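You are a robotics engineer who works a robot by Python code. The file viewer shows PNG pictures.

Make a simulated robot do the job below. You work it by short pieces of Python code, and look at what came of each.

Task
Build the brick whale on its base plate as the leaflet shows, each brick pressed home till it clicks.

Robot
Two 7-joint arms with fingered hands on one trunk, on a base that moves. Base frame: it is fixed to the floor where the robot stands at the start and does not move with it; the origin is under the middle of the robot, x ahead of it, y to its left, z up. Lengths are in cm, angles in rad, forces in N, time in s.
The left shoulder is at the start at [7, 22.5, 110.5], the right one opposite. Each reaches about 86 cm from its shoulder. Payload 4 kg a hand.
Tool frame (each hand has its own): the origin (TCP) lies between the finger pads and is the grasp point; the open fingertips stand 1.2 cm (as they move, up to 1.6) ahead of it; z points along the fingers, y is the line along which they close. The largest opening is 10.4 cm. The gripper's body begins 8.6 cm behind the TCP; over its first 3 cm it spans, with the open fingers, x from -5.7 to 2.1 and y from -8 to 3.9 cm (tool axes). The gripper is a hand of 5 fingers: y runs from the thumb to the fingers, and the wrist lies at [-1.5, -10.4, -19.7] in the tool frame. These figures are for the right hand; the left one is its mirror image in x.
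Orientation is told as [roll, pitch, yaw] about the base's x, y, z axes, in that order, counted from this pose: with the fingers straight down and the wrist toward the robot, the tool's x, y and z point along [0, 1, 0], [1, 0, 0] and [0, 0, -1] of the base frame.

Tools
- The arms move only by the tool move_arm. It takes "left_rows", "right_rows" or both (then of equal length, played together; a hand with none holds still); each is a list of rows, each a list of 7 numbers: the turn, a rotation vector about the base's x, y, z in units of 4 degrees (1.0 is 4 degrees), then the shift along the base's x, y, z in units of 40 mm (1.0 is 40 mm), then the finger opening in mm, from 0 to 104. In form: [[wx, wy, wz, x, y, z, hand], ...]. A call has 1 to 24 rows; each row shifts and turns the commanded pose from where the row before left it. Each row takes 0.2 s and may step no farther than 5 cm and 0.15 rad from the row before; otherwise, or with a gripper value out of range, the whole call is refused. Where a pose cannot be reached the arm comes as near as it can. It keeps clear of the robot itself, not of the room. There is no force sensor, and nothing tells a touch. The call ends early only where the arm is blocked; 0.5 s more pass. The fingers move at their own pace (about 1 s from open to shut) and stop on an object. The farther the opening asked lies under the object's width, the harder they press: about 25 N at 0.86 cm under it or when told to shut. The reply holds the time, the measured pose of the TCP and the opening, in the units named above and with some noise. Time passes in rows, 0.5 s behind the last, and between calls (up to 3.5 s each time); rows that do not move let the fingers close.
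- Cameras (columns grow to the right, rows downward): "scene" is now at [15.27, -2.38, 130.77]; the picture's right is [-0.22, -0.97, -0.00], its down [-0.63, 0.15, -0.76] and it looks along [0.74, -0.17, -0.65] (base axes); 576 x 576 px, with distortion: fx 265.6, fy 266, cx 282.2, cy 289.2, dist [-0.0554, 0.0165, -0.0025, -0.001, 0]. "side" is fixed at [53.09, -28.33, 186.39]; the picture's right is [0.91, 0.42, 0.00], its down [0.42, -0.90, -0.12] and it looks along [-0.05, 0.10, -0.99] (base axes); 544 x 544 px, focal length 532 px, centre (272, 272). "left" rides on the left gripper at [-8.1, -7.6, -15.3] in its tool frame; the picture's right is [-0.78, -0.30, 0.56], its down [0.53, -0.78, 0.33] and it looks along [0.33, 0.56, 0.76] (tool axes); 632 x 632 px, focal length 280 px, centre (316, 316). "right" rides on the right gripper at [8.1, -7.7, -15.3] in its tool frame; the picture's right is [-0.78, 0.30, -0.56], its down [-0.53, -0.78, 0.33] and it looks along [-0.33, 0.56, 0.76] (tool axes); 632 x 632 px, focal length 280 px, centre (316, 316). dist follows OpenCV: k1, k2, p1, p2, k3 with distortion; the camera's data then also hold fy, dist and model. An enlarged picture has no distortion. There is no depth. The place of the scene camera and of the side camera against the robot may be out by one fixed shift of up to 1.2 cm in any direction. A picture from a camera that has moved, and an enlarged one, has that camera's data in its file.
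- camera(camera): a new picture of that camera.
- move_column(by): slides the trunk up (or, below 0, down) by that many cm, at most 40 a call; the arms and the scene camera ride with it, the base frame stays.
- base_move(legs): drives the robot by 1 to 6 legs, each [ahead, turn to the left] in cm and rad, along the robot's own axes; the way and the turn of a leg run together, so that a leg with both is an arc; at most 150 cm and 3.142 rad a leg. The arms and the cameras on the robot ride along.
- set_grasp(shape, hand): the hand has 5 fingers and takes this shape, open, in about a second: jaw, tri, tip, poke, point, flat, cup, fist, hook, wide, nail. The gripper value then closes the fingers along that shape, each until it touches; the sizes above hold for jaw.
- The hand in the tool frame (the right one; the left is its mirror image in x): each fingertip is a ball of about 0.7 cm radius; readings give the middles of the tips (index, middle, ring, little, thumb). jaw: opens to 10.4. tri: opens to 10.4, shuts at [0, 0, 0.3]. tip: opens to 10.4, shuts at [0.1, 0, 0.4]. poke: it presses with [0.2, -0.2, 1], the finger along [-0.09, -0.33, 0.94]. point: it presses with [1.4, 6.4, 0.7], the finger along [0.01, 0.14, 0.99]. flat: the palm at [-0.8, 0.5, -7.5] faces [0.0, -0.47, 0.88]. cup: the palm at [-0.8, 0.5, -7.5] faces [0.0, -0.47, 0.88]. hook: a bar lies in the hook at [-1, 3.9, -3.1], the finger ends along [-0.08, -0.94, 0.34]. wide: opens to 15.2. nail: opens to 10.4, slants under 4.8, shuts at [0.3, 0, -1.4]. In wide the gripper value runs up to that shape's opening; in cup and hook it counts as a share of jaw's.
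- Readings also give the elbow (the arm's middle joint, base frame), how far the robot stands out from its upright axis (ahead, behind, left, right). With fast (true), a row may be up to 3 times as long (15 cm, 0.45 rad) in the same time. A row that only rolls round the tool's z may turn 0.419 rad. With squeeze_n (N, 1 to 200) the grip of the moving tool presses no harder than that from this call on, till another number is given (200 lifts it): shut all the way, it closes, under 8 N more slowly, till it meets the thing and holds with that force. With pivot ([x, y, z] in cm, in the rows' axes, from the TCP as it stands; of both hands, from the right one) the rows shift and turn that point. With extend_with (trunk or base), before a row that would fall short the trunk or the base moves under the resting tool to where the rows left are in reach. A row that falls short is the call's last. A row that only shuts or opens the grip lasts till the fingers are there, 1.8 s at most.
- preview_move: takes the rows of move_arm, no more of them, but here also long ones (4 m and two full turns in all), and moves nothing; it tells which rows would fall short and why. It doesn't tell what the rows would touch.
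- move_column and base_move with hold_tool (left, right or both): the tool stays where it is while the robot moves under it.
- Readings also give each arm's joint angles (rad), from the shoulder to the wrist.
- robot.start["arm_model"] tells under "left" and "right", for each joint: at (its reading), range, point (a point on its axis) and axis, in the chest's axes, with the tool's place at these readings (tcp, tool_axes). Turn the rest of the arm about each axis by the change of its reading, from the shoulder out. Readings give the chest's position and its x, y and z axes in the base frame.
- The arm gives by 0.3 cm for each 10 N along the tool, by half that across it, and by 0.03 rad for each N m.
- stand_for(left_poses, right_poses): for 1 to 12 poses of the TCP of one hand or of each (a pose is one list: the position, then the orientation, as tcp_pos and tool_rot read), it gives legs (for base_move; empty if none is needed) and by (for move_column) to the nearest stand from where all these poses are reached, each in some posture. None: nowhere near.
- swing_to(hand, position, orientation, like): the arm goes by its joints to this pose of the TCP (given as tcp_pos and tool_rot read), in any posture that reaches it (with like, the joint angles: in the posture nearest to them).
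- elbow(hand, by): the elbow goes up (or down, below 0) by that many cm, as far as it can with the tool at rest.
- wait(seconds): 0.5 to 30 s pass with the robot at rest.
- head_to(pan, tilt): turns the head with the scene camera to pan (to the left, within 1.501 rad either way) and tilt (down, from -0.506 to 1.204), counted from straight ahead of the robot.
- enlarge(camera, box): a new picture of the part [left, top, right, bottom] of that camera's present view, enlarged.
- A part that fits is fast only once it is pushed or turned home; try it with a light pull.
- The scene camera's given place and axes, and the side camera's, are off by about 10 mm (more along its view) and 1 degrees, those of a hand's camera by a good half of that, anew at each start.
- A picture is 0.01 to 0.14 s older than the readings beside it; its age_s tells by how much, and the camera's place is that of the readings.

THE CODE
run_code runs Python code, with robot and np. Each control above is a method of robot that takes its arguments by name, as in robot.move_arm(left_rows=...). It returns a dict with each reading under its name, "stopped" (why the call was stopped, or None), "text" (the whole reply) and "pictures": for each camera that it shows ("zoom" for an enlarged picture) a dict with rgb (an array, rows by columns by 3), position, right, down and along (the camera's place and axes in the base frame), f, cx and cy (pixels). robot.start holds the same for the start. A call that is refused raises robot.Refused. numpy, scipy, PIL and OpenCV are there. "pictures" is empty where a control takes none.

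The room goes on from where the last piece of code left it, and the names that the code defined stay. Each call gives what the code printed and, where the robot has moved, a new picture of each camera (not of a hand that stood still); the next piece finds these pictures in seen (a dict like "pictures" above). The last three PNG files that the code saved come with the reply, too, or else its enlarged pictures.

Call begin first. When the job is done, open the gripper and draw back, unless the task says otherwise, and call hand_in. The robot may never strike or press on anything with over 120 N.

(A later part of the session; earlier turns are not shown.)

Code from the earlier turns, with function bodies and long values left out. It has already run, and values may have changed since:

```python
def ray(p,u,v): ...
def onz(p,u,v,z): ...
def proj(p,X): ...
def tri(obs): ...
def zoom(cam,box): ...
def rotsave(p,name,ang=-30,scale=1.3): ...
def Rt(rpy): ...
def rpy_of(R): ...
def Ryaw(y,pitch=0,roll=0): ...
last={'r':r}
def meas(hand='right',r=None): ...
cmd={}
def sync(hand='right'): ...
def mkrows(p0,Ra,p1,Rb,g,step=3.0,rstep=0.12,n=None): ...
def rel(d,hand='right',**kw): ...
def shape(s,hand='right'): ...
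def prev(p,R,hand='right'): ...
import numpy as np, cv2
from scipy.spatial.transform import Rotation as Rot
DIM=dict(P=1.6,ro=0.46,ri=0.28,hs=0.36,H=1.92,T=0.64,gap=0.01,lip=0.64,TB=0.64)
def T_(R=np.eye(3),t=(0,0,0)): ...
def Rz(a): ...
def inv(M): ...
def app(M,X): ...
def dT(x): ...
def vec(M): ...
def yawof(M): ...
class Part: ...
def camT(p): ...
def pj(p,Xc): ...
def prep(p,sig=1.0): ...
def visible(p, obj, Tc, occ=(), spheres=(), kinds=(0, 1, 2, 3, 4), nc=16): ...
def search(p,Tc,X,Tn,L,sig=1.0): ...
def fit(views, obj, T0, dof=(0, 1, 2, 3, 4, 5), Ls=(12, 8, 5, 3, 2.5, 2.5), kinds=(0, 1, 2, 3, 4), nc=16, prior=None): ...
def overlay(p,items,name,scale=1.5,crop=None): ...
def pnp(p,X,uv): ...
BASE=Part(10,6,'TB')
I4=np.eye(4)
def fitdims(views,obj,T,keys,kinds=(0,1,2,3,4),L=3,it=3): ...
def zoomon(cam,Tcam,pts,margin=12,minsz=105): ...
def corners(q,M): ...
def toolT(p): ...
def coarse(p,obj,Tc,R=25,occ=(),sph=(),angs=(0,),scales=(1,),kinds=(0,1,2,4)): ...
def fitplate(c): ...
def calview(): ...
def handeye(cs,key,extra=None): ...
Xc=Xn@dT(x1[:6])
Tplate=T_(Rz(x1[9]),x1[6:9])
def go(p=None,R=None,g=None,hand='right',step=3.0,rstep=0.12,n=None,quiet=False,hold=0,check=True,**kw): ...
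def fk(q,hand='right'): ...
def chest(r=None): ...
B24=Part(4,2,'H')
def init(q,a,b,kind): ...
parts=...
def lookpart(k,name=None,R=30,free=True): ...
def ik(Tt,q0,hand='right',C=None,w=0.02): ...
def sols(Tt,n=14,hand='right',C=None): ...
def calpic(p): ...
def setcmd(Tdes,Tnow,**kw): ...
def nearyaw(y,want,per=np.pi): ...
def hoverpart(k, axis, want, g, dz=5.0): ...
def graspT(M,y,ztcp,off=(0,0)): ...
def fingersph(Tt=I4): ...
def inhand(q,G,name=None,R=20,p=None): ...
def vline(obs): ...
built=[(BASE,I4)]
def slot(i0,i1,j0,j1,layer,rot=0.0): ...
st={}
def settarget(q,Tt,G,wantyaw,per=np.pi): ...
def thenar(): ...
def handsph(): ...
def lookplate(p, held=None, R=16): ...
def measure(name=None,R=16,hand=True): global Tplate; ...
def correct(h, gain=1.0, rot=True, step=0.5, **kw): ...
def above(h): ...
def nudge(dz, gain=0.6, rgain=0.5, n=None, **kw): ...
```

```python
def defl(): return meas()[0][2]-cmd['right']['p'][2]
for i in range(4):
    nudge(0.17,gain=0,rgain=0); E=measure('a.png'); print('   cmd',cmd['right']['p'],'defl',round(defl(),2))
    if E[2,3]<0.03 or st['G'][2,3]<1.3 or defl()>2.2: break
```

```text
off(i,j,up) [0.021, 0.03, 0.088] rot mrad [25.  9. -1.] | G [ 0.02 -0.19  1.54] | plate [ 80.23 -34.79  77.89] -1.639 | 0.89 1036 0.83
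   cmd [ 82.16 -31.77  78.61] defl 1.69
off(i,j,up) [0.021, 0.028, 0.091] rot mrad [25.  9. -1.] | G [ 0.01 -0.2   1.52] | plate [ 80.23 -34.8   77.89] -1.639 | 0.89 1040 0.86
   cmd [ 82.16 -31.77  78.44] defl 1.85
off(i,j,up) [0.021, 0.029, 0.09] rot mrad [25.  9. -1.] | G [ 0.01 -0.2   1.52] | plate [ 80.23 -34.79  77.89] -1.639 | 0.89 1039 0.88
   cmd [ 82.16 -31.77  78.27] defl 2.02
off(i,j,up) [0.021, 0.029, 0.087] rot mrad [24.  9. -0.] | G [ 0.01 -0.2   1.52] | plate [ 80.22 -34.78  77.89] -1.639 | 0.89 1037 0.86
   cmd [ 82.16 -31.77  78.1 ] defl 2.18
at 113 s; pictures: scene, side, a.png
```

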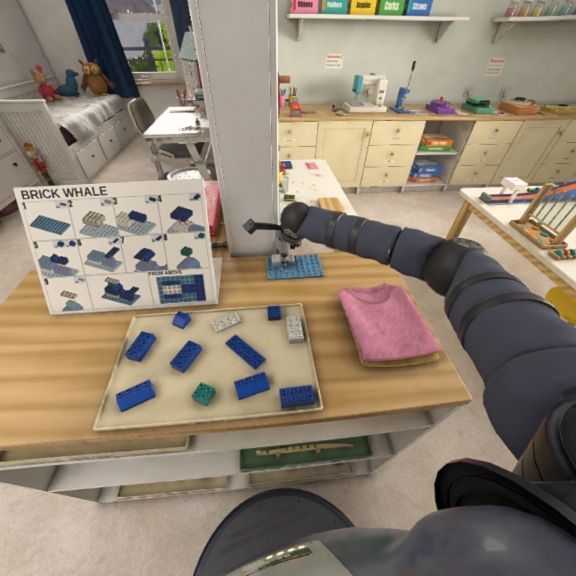

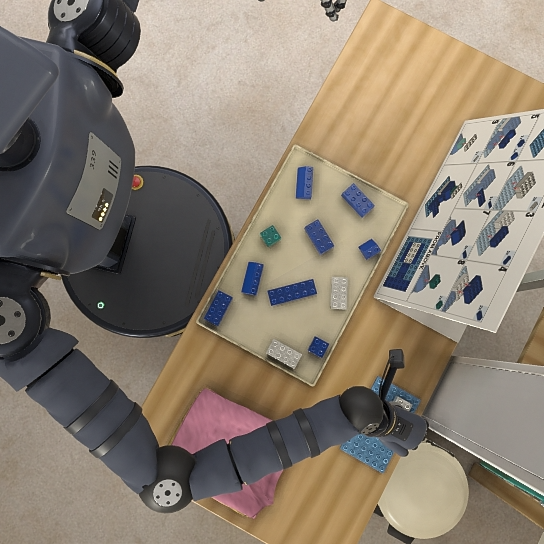

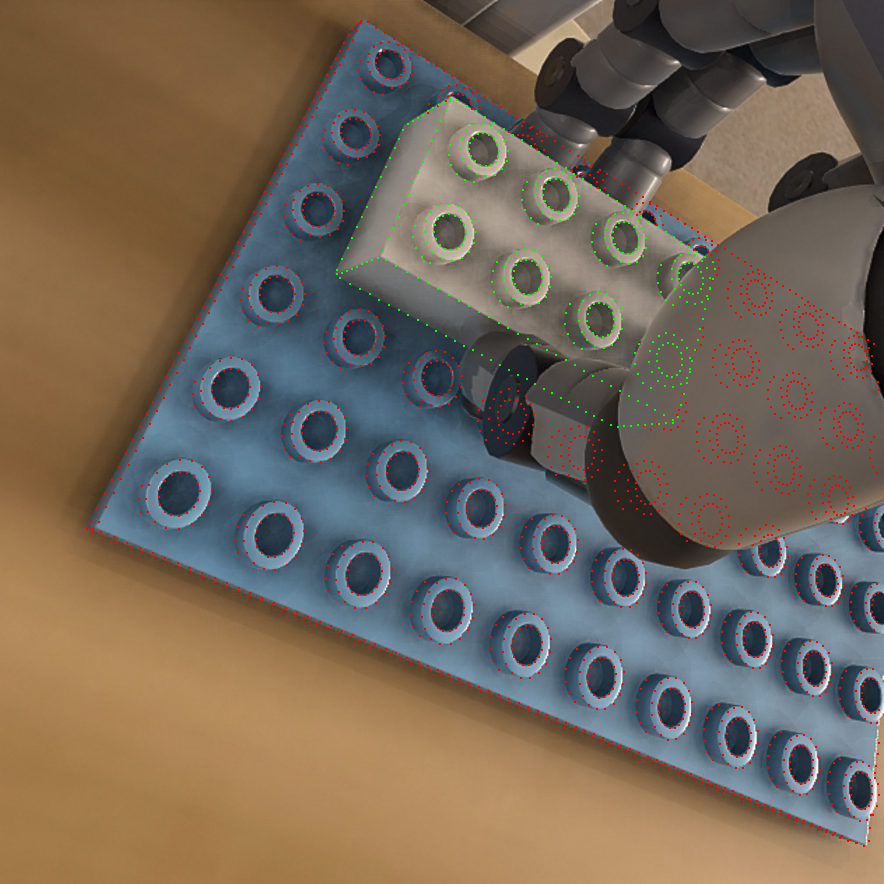

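```python
rel([0,0,defl()-0.15],step=0.5); measure()
go(g=40,quiet=True); measure()
rel([0,0,2.3],step=0.8)
def seat(q,Tt,name=None,R=16,others=None):
    # pose of a placed part against the rest, from the hand camera
    global Tplate
    mp,mR=meas(); Tm=T_(mR,mp); W=inv(Xc)
    pts=app(inv(Tm@Xc),corners(BASE,Tplate)); uv=pj({'f':280.2,'cx':316,'cy':316},pts)
    l=max(0,uv[:,0].min()-8); rr=min(385,uv[:,0].max()+8); t=max(0,uv[:,1].min()-8); bt=min(632,uv[:,1].max()+8); s=max(rr-l,bt-t,120); cx_=np.clip((l+rr)/2,s/2,632-s/2); cy_=np.clip((t+bt)/2,s/2,632-s/2)
    p=zoom('right',[cx_-s/2,cy_-s/2,cx_+s/2,cy_+s/2])
    Pt,i1=lookplate(p,(q,inv(toolT(p))@Tplate@Tt),R); Tp=toolT(p)@Pt
    if i1['inl']>0.6: Tplate=T_(Rz(yawof(Tp)),Tp[:3,3])
    p2=zoomon('right',Xc,corners(q,Pt@Tt),margin=8)
    occ=[(a,Pt@b) for a,b in built]
    Tc=coarse(p2,[(q,I4)],W@Pt@Tt,R=12,sph=[(app(W,c),r) for c,r in handsph()])
    G,i2=fit([(p2,W,occ,handsph())],[(q,I4)],Xc@Tc,Ls=(7,5,4,3,2.5,2.5))
    E=inv(Pt@T_(t=Tt[:3,3]))@G@inv(T_(Tt[:3,:3])); st.update(Pt=Pt,p=p,p2=p2,Es=E)
    print('SEAT off',np.round(E[:3,3],3).tolist(),'rot mrad',np.round(1000*vec(E)[3:]),'| plate',Tp[:3,3],round(yawof(Tp),3),'|',i1['inl'],i1['n'],i2['inl'],i2['n'])
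    if name: overlay(p2,[(built,W@Pt,[(q,W@G)],'red'),([(q,I4)],W@G,[],'lime')],name,scale=1.4)
    return E
seat(B24,st['Tt'],'a.png')
r=go(g=3,quiet=True); print(r['right_fingertips'])
```

```text
right cmd [ 82.16 -31.77  80.13] err [0.12 0.   0.33] rerr [-2. -5.  0.] w 2.32
off(i,j,up) [0.022, 0.027, 0.086] rot mrad [24.  8. -1.] | G [ 0.05 -0.17  1.6 ] | plate [ 80.41 -34.73  77.83] -1.64 | 0.9 1036 0.84
off(i,j,up) [0.024, 0.032, 0.076] rot mrad [24.  9. -0.] | G [ 0.12 -0.21  1.48] | plate [ 80.24 -34.87  77.94] -1.637 | 0.89 1035 0.88
right cmd [ 82.16 -31.77  82.43] err [-0.02 -0.06  0.22] rerr [-2. -5. -1.] w 4.09
SEAT off [0.018, 0.021, 0.094] rot mrad [24.  8. -1.] | plate [ 80.21 -34.97  78.04] -1.636 | 0.9 1138 0.87 407
[[0.88, 0.83, 0.39], [-0.9, 0.8, 0.38], [-2.5, -0.73, -5.5], [-3.48, -0.75, -6.28], [-0.07, -0.95, 0.24]]
at 119 s; pictures: scene, right, left, side, a.png
```

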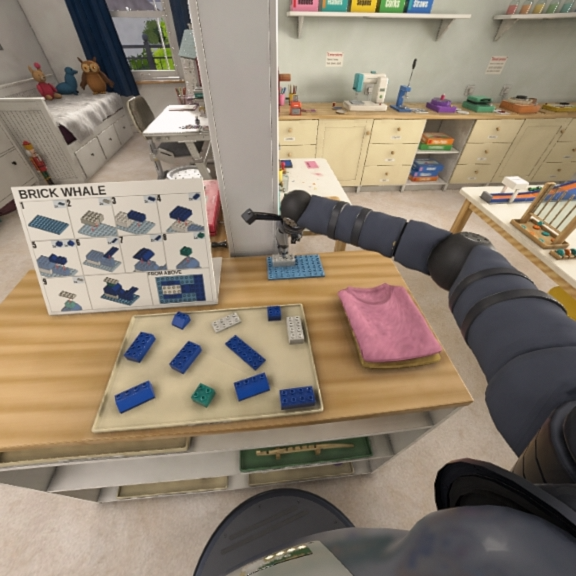

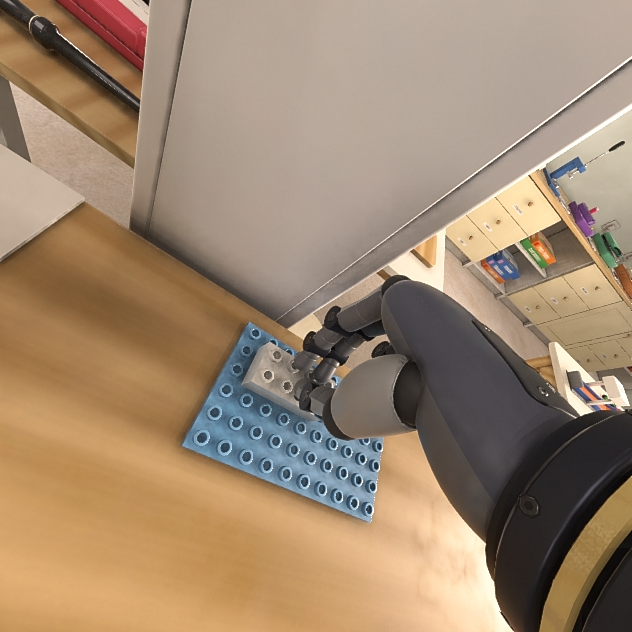

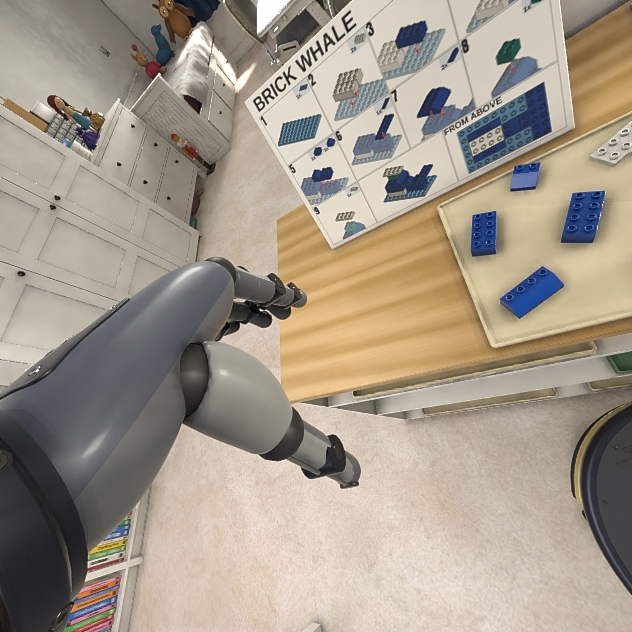

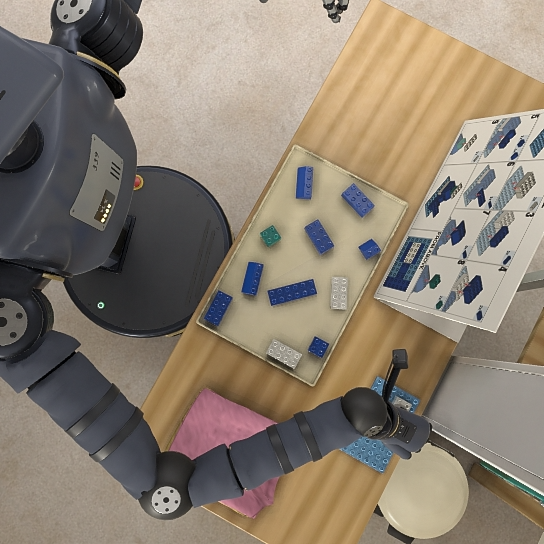

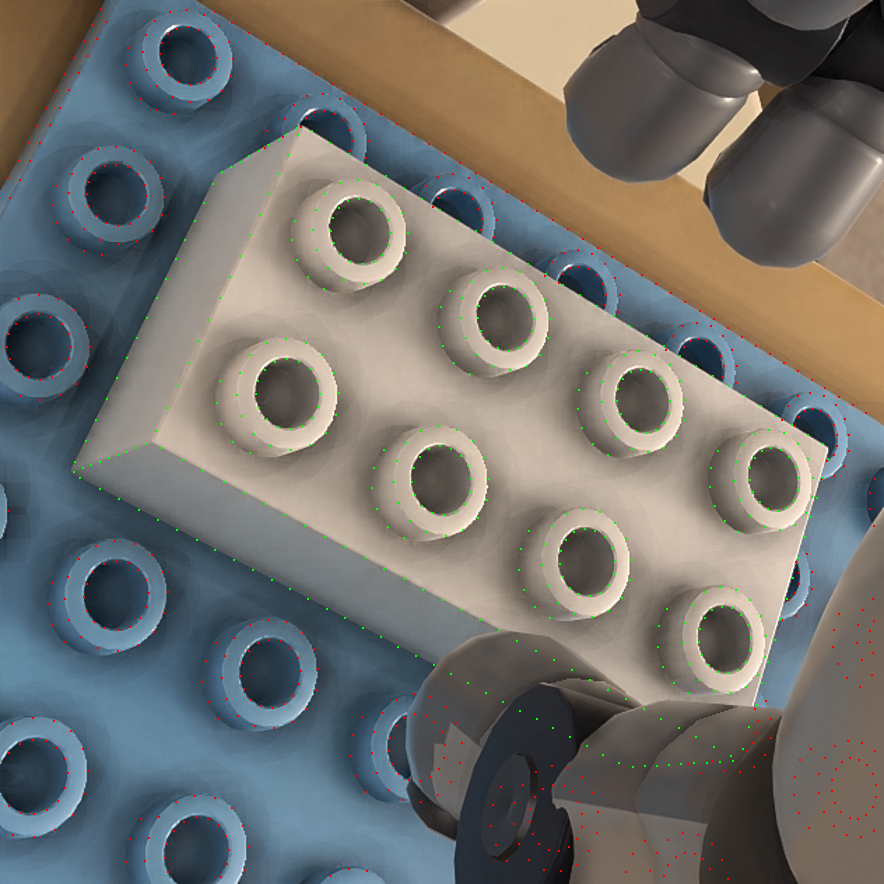

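```python
def aimtop(q,Tt,off=(0,0),clear=0.3):
    # bring the shut tips over a point of the part (offset in the plate's axes); uses the last plate fit
    Pt=st['Pt']; X=app(Pt,Tt[:3,3]+[off[0],off[1],DIM[q.hk]+DIM['hs']]); c=cmd['right']
    go(c['p']+c['R']@(X-[0,0,1.02+clear]),step=0.6,quiet=True)
q,Tt=B24,st['Tt']
seat(q,Tt); aimtop(q,Tt,(0,0)); seat(q,Tt); print('tool over',app(inv(st['Pt']),[0,0,0])-Tt[:3,3])
d0=defl()
for dz in (1.2,0.4,0.3,0.2):
    rel([0,0,-dz],step=0.3,quiet=True); E=seat(q,Tt,'a.png'); print('   defl',round(defl()-d0,2),'tool over',app(inv(st['Pt']),[0,0,0])-Tt[:3,3],last['r']['right_fingertips'][0],last['r']['right_fingertips'][4])
    if E[2,3]<0.025: break
```

```text
SEAT off [0.022, 0.032, 0.079] rot mrad [24.  8. -0.] | plate [ 80.2  -34.98  77.98] -1.636 | 0.9 1166 0.77 274
SEAT off [0.02, 0.032, 0.077] rot mrad [24.  7. -0.] | plate [ 80.19 -34.83  77.93] -1.637 | 0.9 1161 0.8 255
tool over [0.04 0.06 3.68]
SEAT off [0.02, 0.029, 0.035] rot mrad [-11.   6.  -1.] | plate [ 80.23 -34.87  77.91] -1.637 | 0.91 1152 0.8 239
   defl 1.12 tool over [-0.04  0.18  3.54] [0.82, 0.78, 0.37] [0.07, -0.89, 0.31]
SEAT off [0.021, 0.024, -0.022] rot mrad [-1. -4. -1.] | plate [ 80.26 -34.74  77.87] -1.637 | 0.9 1155 0.79 202
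   defl 1.48 tool over [-0.07  0.14  3.49] [0.92, 0.77, 0.39] [0.07, -0.89, 0.31]
at 121 s; pictures: scene, right, left, side, a.png
```

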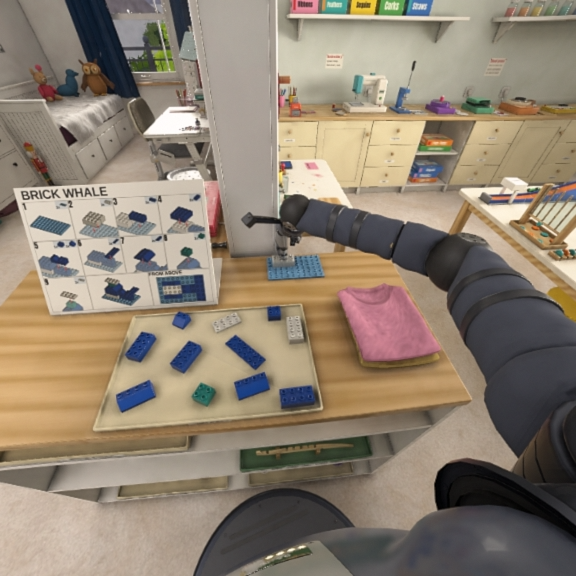

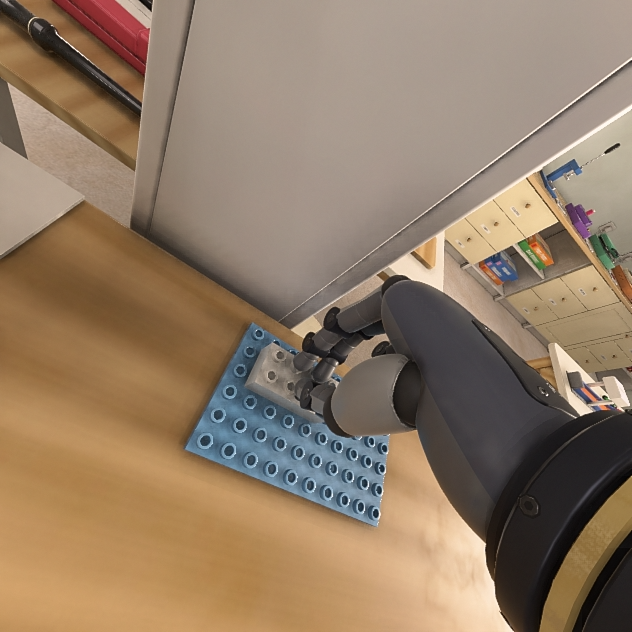

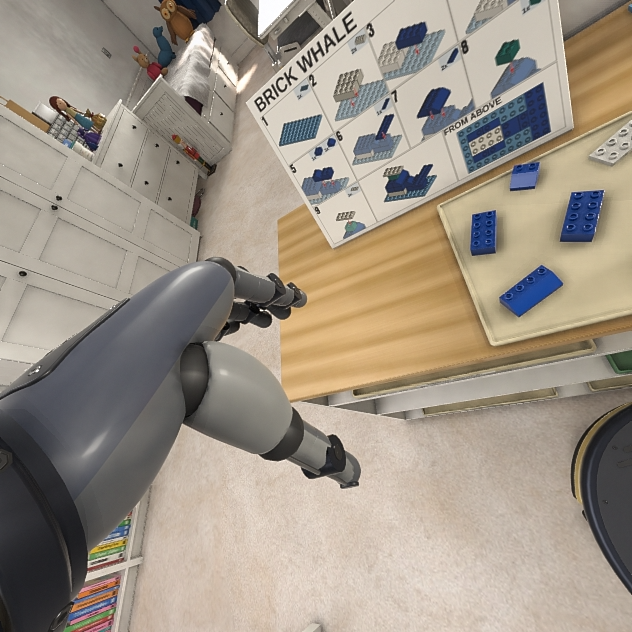

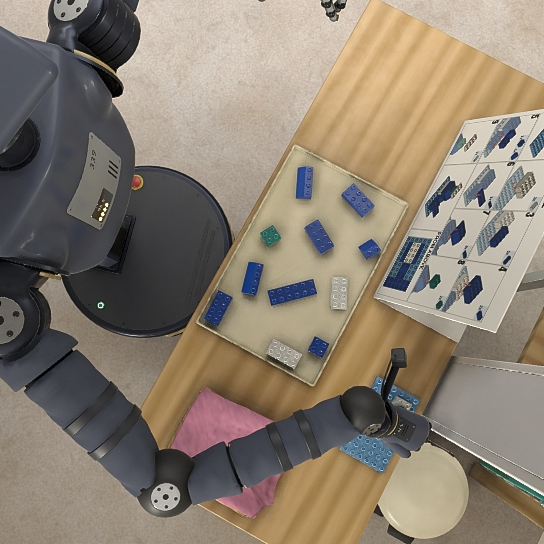

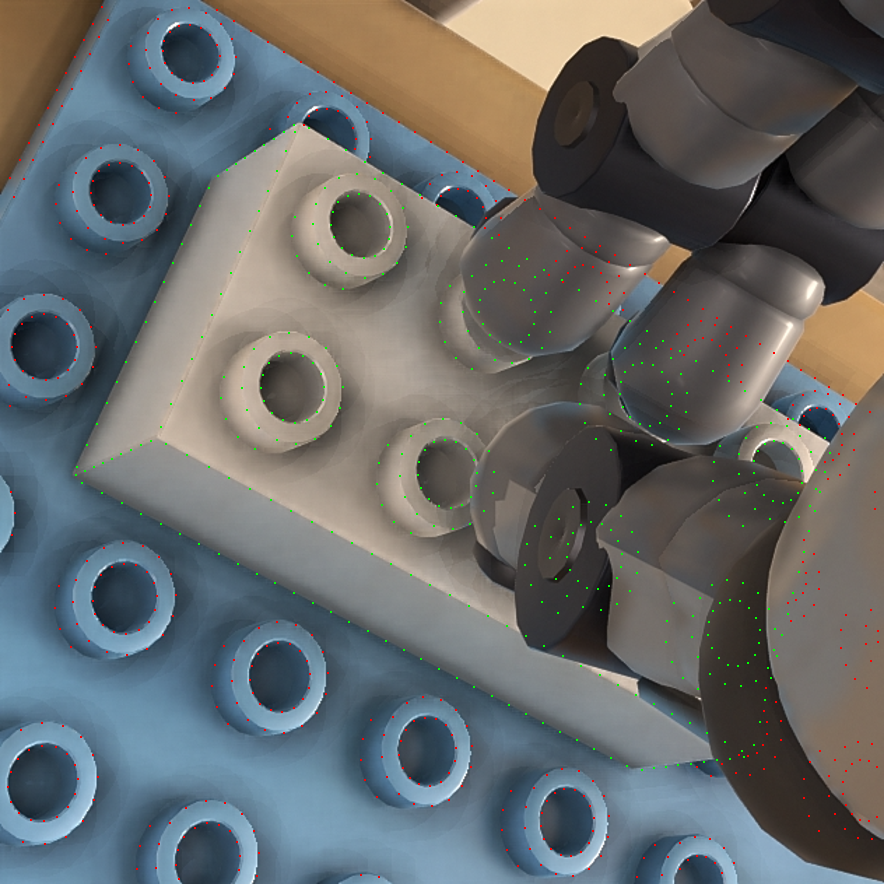

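```python
rel([0,0,-0.3],step=0.3,quiet=True); E=seat(q,Tt); print(defl()-d0)
rel([0,0,3.0],step=0.6,quiet=True); go(g=42,quiet=True); seat(q,Tt,'a.png')
built.append((B24,Tt)); del parts['WA']
go(cmd['right']['p']+[-4,-2,5],Ryaw(-0.068))
zs=zoom('scene',[255,225,335,305])
```

```text
SEAT off [0.02, 0.027, -0.024] rot mrad [-0. -5. -1.] | plate [ 80.29 -34.76  78.02] -1.636 | 0.91 1150 0.77 211
1.730000000000004
SEAT off [0.011, 0.007, -0.012] rot mrad [-4. -0. -1.] | plate [ 80.27 -34.91  77.86] -1.637 | 0.9 1168 0.91 372
right cmd [ 78.09 -33.72  88.18] err [0.04 0.05 0.1 ] rerr [ -2. -10.   2.] w 4.07
at 125 s; pictures: scene, right, left, side, a.png
```

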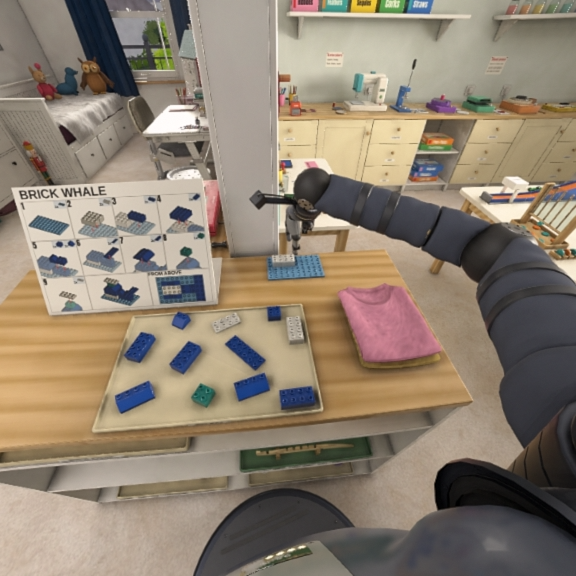

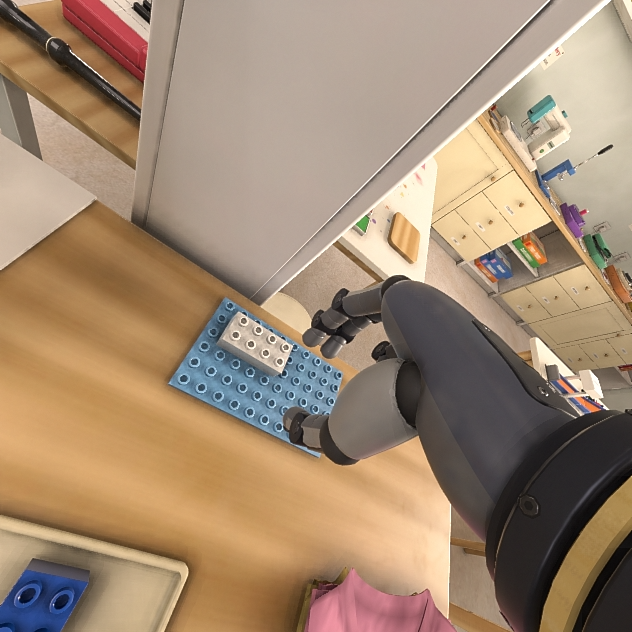

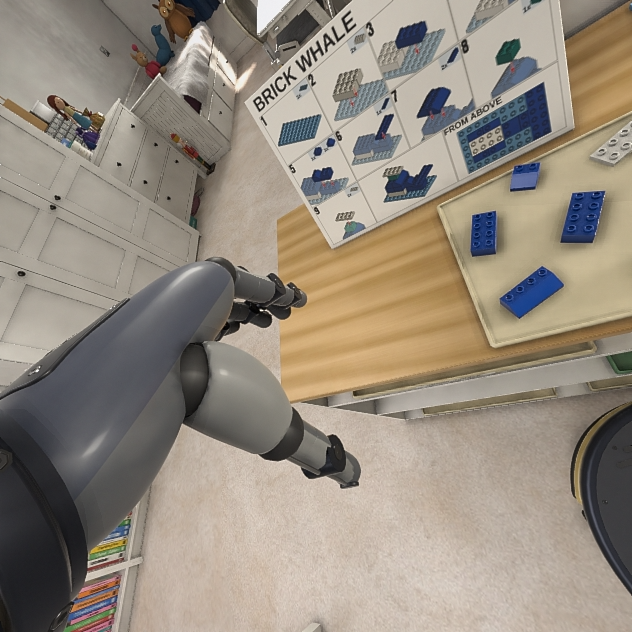

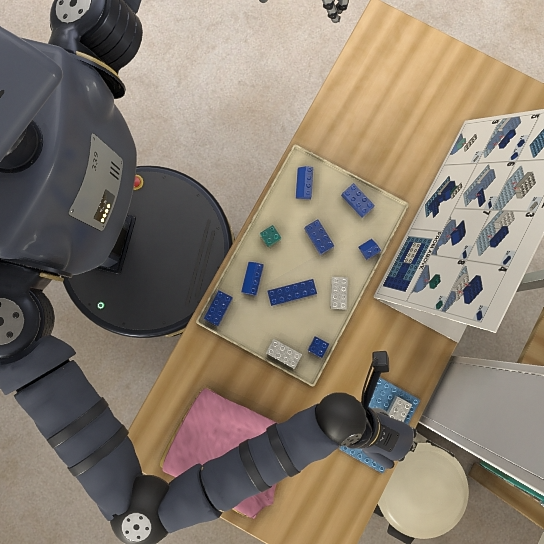

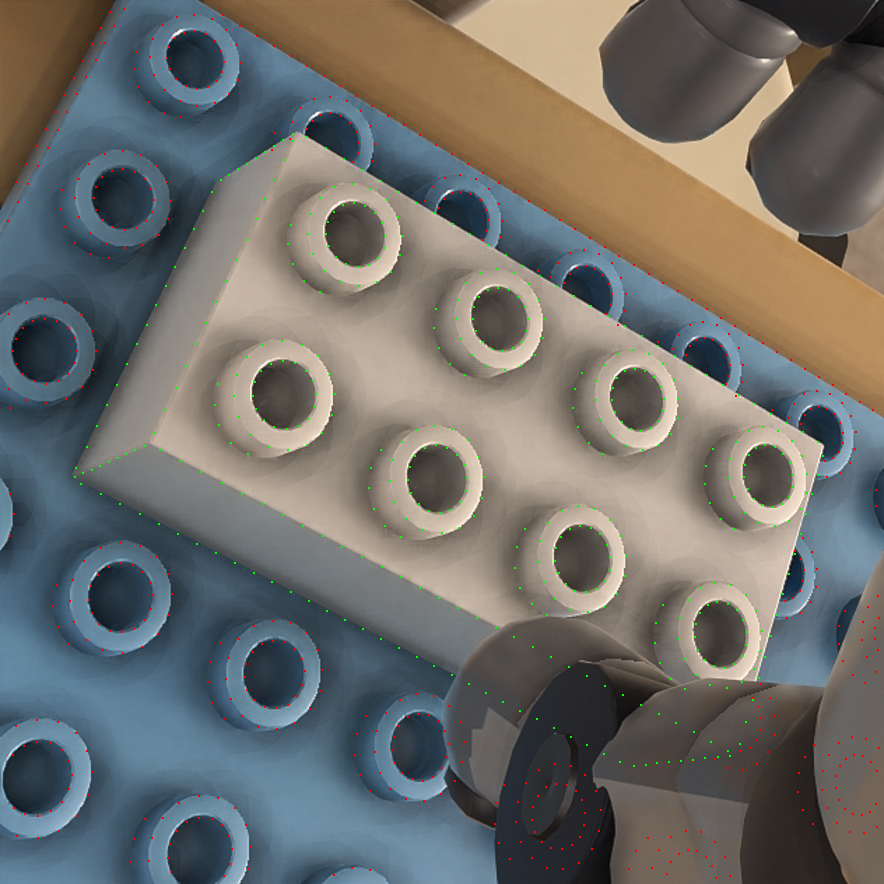

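```python
def lookpart(k,name=None,R=30,verbose=True):
    q,M=parts[k]; mp,mR=meas(); p=zoomon('right',T_(mR,mp)@Xc,corners(q,M),margin=14); Tt=toolT(p); W=inv(Tt@Xc)
    occ=[(q2,M2) for k2,(q2,M2) in parts.items() if k2!=k]
    sph=[(app(Tt,c),r) for c,r in handsph()]
    Tc=coarse(p,[(q,I4)],W@M,R=R,angs=(-0.04,0,0.04),scales=(0.98,1,1.02),sph=[(app(W,c),r) for c,r in sph])
    M2,info=fit([(p,W,occ,sph)],[(q,I4)],inv(W)@Tc,Ls=(7,5,4,3,2.5,2.5))
    e=Rot.from_matrix(M2[:3,:3]).as_euler('xyz')
    if verbose: print(k,M2[:3,3],np.round(e,3).tolist(),info,'in tool',(inv(Tt)@M2)[:3,3])
    if name or info['inl']<0.55: overlay(p,[([(q,I4)],W@M2,[],'red')],name or 'bad.png',scale=1.2)
    if info['inl']<0.55: raise RuntimeError('poor fit')
    parts[k][1]=T_(Rz(e[2]),M2[:3,3])
    return p,W,parts[k][1]
def approach(k,axis,want,g,zt,off=(0,0)):
    q,M=parts[k]; y=nearyaw(yawof(M)+axis*np.pi/2,want); top=DIM[q.hk]+DIM['hs']
    N=graspT(M,y,78.3+top+5,off); go(N[:3,3],N[:3,:3],g=g,quiet=True)
    for h,stp in ((top+3,1.0),(top+1.6,0.7),(zt,0.5)):
        p,W,M=lookpart(k); y=nearyaw(yawof(M)+axis*np.pi/2,want)
        D=graspT(M,y,M[2,3]+h,off); Tn=toolT(p)
        if h==zt and np.linalg.norm((D-Tn)[:2,3])>0.2:
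            D1=D.copy(); D1[2,3]=Tn[2,3]; setcmd(D1,Tn,step=stp,quiet=True); Tn=D1
        setcmd(D,Tn,step=stp,quiet=True)
    p,W,M=lookpart(k,'a.png'); Gp=inv(toolT(p))@M; st['G']=Gp; st['k']=k
    b=app(Gp,[off[0],off[1],0]); print('grasp point in tool',b,'defl',round(defl(),2))
    return b
def grab(k,sq=30,lift=6):
    q=parts[k][0]
    r=go(g=0,squeeze_n=sq,quiet=True); print('w',r['right_width'],[r['right_fingertips'][i] for i in(0,1,4)])
    rel([0,0,1.6],step=0.8,quiet=True); rel([0,0,lift-1.6],step=1.5,quiet=True)
    st['G']=inhand(q,st['G'],'b.png',R=30); st['q']=q; print('w',last['r']['right_width'])
go([62,-32,88],Ryaw(-0.06),quiet=True)
b=approach('WB',0,0,76,1.9)
```

```text
WB [ 57.34 -30.2   78.21] [-0.004, -0.003, -0.061] {'n': 464, 'inl': 0.92, 'rms': 0.38} in tool [ 0.3  -0.18  7.5 ]
WB [ 57.37 -30.37  78.28] [-0.004, -0.004, -0.062] {'n': 455, 'inl': 0.9, 'rms': 0.38} in tool [-0.07  0.04  5.17]
WB [ 57.43 -30.37  78.02] [-0.005, -0.002, -0.061] {'n': 459, 'inl': 0.89, 'rms': 0.4} in tool [-0.13 -0.02  4.08]
WB [ 57.35 -30.25  78.18] [-0.005, -0.002, -0.061] {'n': 464, 'inl': 0.86, 'rms': 0.4} in tool [0.01 0.08 1.74]
grasp point in tool [0.01 0.08 1.74] defl -0.0
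at 131 s; pictures: scene, right, side, a.png
```

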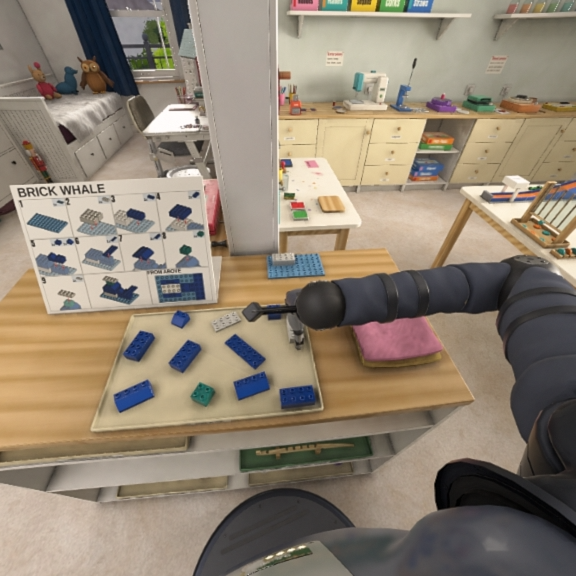

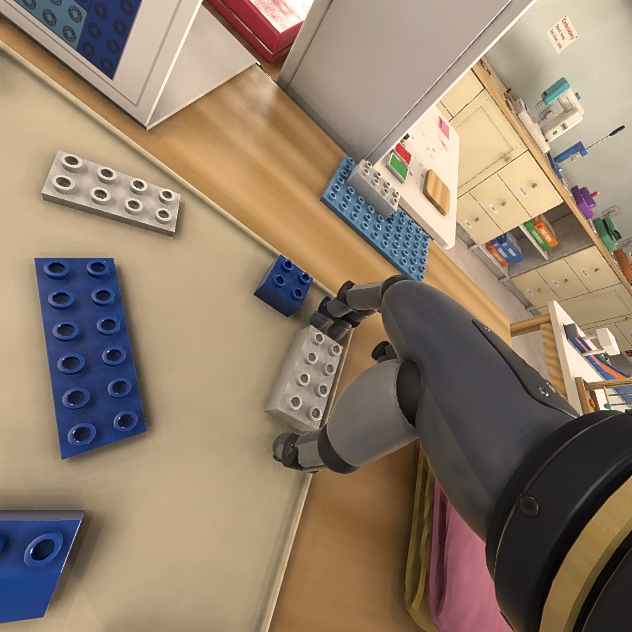

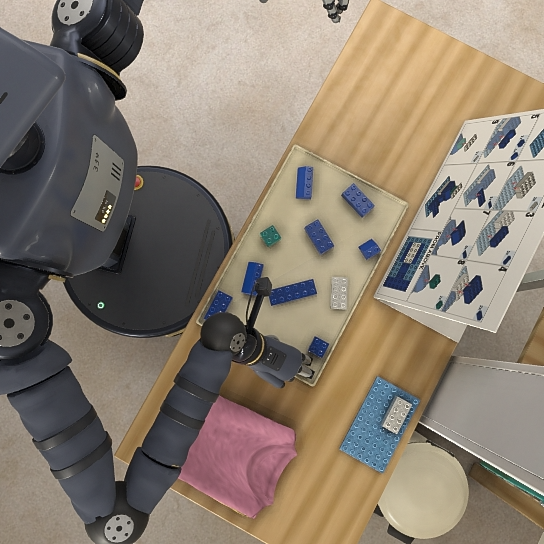

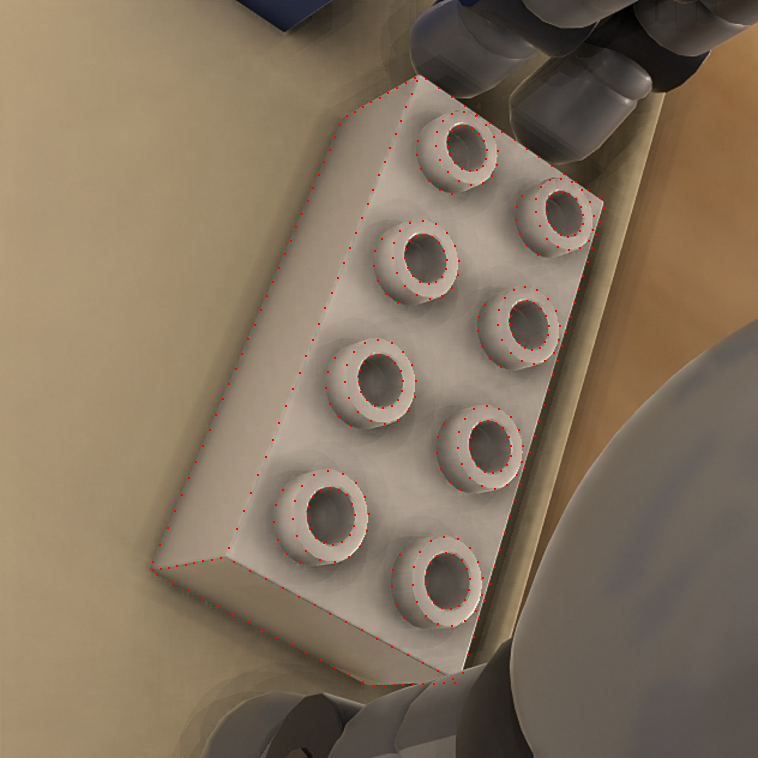

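```python
rel(cmd['right']['R']@np.array([0.15,0,-0.12]),quiet=True); st['G']=T_(t=[-0.15,0,0.12])@st['G']
grab('WB',lift=8)
go([66,-36,89],Ryaw(0.7),quiet=True)
go([74,-34,88],Ryaw(1.5))
st['G']=inhand(B24,st['G'])
settarget(B24,slot(1,4,1,2,0),st['G'],1.5)
P_,R_=above(4.5); go(P_+[-0.8,0,0],R_,step=1.5); print(last['r']['right_joint angles'])
measure('a.png',R=25);
```

```text
w 5.74 [[0.8, 3.58, 0.38], [-0.89, 3.63, 0.39], [0.11, -3.66, 0.38]]
in hand [-0.11 -0.11  1.87] up axis (mrad) [-2.  0.] yaw 1.561 {'n': 418, 'inl': 0.88, 'rms': 0.38}
w 5.24
right cmd [ 74. -34.  88.] err [-0.08  0.13  0.06] rerr [ 2. -2. -4.] w 5.2
in hand [-0.16 -0.12  1.86] up axis (mrad) [-2.  5.] yaw 1.5619 {'n': 422, 'inl': 0.89, 'rms': 0.39}
tool yaw 1.496
right cmd [ 77.93 -31.48  84.84] err [0.05 0.17 0.02] rerr [-1.  3.  3.] w 5.2
[1.319, 0.606, -1.208, 0.885, 1.855, -1.304, -1.14]
off(i,j,up) [-0.121, -0.712, 4.427] rot mrad [ 0. -5.  3.] | G [-0.18 -0.12  1.86] | plate [ 80.28 -34.84  77.97] -1.636 | 0.97 1325 0.88
at 142 s; pictures: scene, right, side, b.png, a.png
```

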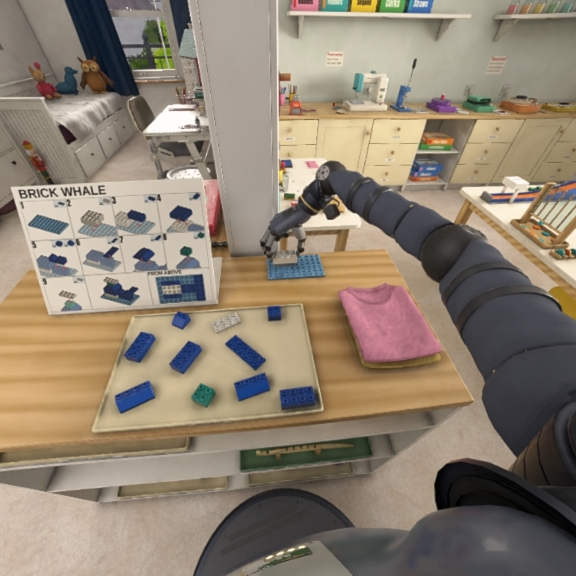

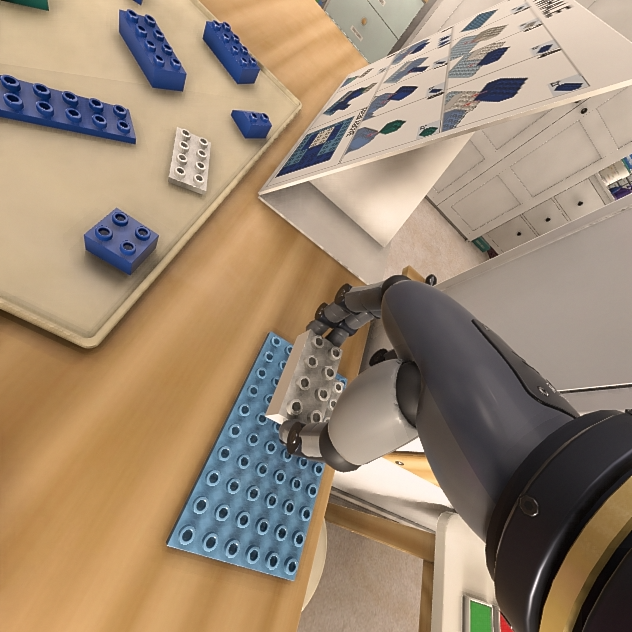

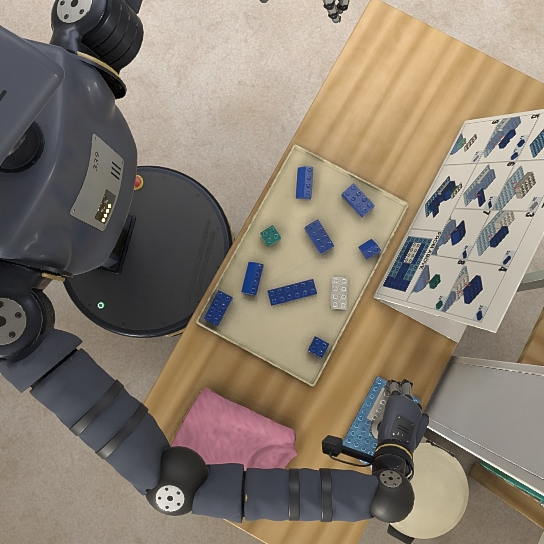

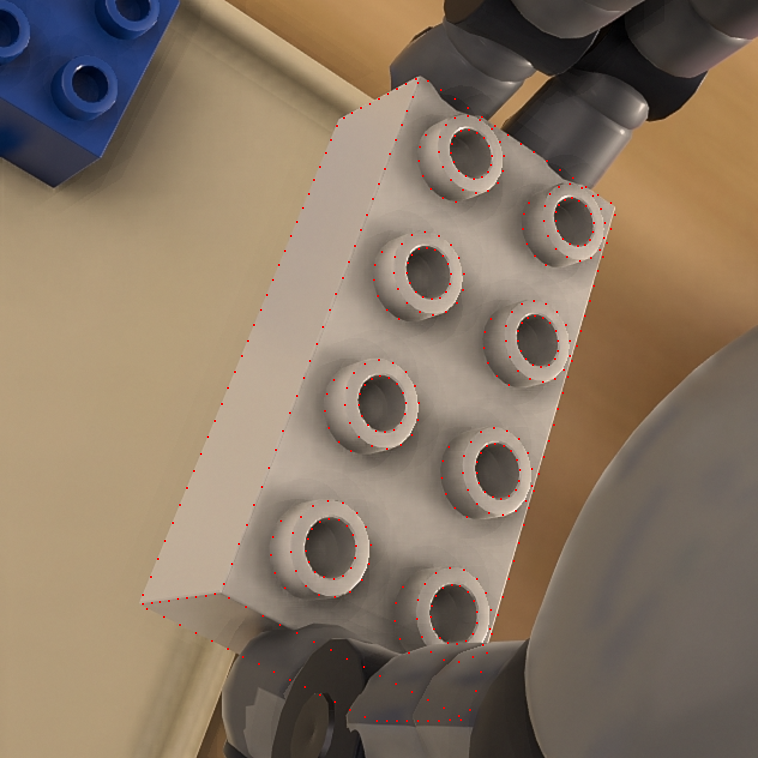

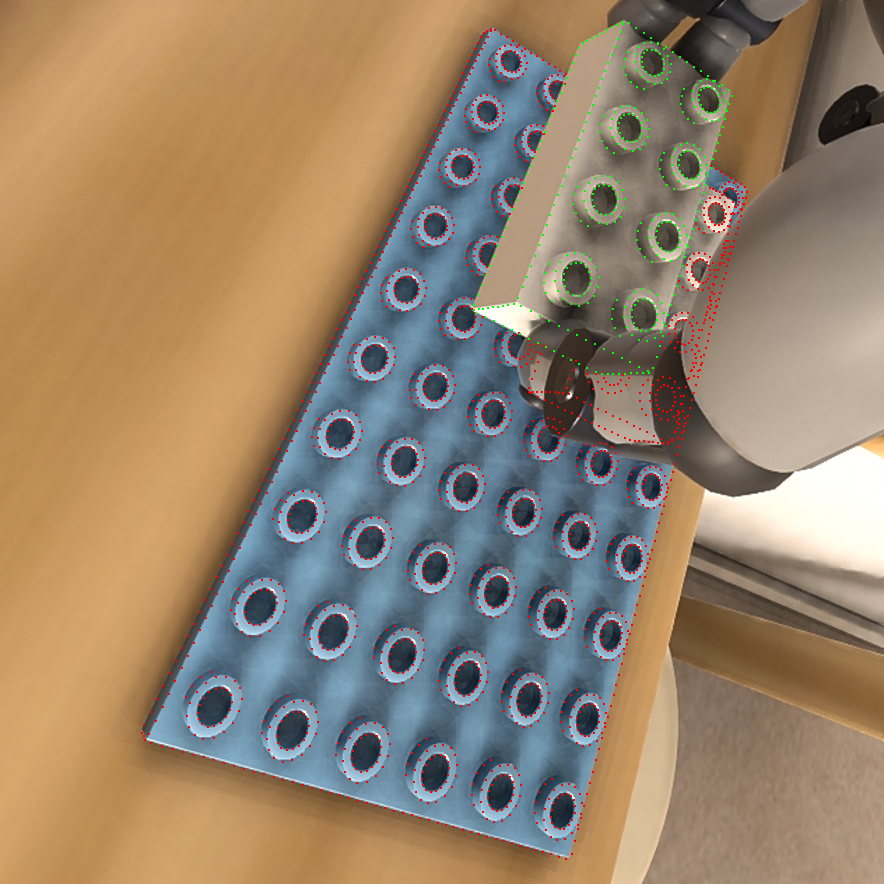

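```python
def correct(h,off=(0,0),gain=1.0,rgain=0.8,step=0.5,**kw):
    E=st['E']; c=cmd['right']; Rp=(T_(c['R'],c['p'])@st['Pt'])[:3,:3]
    d=Rp@np.r_[gain*(np.array(off)-E[:2,3]),h-E[2,3]]; Rr=Rot.from_rotvec(-rgain*(Rp@vec(E)[3:])).as_matrix()
    piv=c['R']@st['G'][:3,3]
    return go(c['p']+d+piv-Rr@piv,Rr@c['R'],step=step,rstep=0.03,quiet=True,**kw)
correct(2.7,(0,-0.35)); measure()
correct(1.2,(0,-0.25)); measure()
correct(0.65,(0,-0.03)); measure('a.png');
```

```text
off(i,j,up) [0.069, -0.458, 2.718] rot mrad [2. 4. 2.] | G [-0.18 -0.12  1.87] | plate [ 80.35 -34.76  77.83] -1.637 | 0.96 1228 0.87
off(i,j,up) [0.113, -0.262, 1.218] rot mrad [  0.   4. -19.] | G [-0.13 -0.12  1.87] | plate [ 80.24 -34.76  77.85] -1.636 | 0.95 1217 0.87
off(i,j,up) [0.025, -0.07, 0.679] rot mrad [-1. -2. -6.] | G [-0.13 -0.12  1.87] | plate [ 80.39 -34.73  77.87] -1.636 | 0.95 1217 0.89
at 145 s; pictures: scene, right, side, a.png
```

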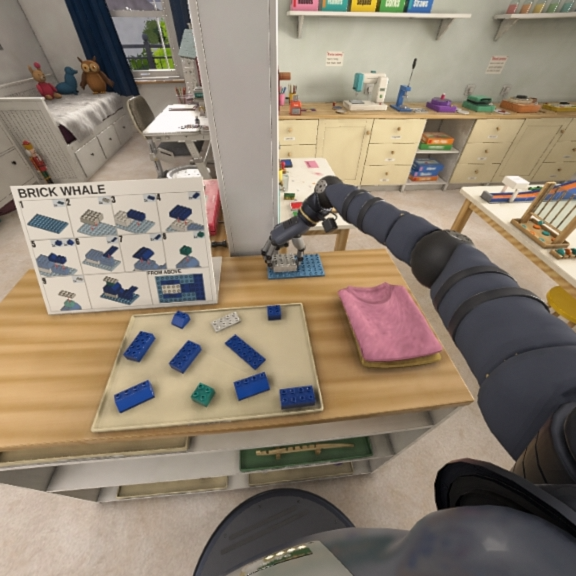

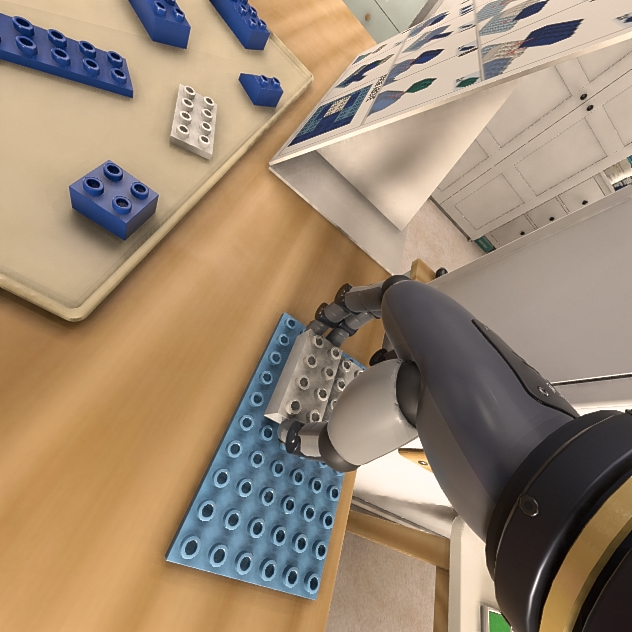

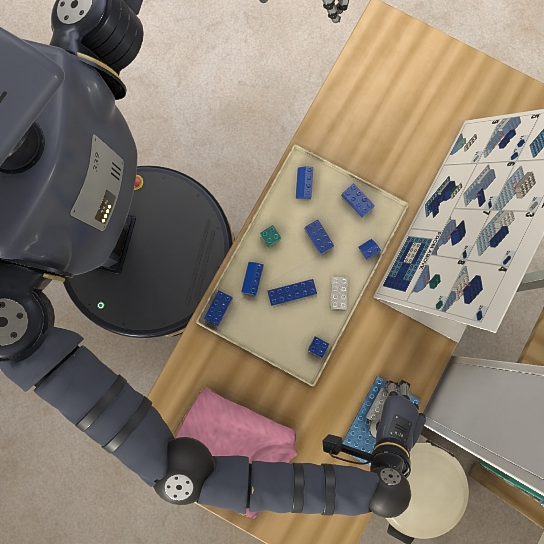

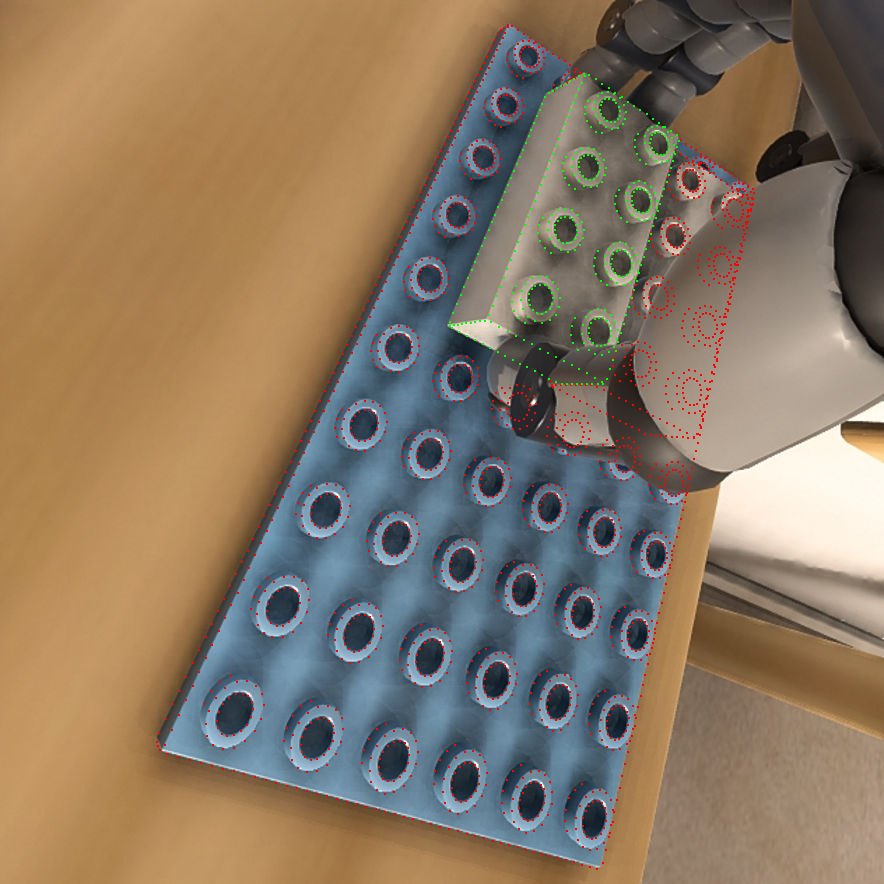

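```python
correct(0.5,gain=0.8); measure(); d0=defl()
nudge(0.25,gain=0.7); measure()
nudge(0.25,gain=0.5); E=measure(); print(defl()-d0)
assert E[2,3]<0.38
def pressheld(maxd=1.9,gmin=1.45,first=0.6):
    dz=first
    while True:
        nudge(dz,gain=0,rgain=0); E=measure('a.png'); d=defl()-d0; print('   defl',round(d,2)); dz=0.25
        if E[2,3]<0.02 or st['G'][2,3]<gmin or d>maxd or abs(E[:2,3]).max()>0.12: break
pressheld()
```

```text
off(i,j,up) [0.12, -0.044, 0.456] rot mrad [-0. -1.  2.] | G [-0.13 -0.12  1.87] | plate [ 80.34 -34.7   77.89] -1.638 | 0.96 1220 0.88
off(i,j,up) [0.062, -0.01, 0.386] rot mrad [2. 2. 8.] | G [-0.14 -0.12  1.85] | plate [ 80.33 -34.82  77.9 ] -1.637 | 0.95 1221 0.89
off(i,j,up) [-0.028, 0.029, 0.311] rot mrad [ 4. -2. -0.] | G [-0.15 -0.14  1.83] | plate [ 80.37 -34.7   77.97] -1.637 | 0.95 1213 0.89
0.37000000000000455
off(i,j,up) [-0.031, 0.029, 0.29] rot mrad [ 5. -0. -0.] | G [-0.17 -0.2   1.77] | plate [ 80.24 -34.7   77.81] -1.63 | 0.95 1214 0.86
   defl 0.89
off(i,j,up) [-0.031, 0.031, 0.258] rot mrad [ 5.  2. -1.] | G [-0.15 -0.26  1.72] | plate [ 80.35 -34.79  77.97] -1.631 | 0.95 1213 0.86
   defl 0.83
off(i,j,up) [-0.033, 0.031, 0.257] rot mrad [ 3.  2. -0.] | G [-0.13 -0.27  1.72] | plate [ 80.35 -34.8   77.97] -1.631 | 0.95 1211 0.84
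   defl 1.07
off(i,j,up) [-0.032, 0.034, 0.141] rot mrad [-3.  3. -0.] | G [-0.12 -0.26  1.73] | plate [ 80.36 -34.75  77.72] -1.63 | 0.95 1211 0.88
   defl 1.21
off(i,j,up) [-0.033, 0.036, -0.038] rot mrad [ 2. -0. -0.] | G [-0.12 -0.26  1.7 ] | plate [ 80.36 -34.76  77.91] -1.63 | 0.94 1223 0.87
   defl 1.44
at 149 s; pictures: scene, right, left, side, a.png
```

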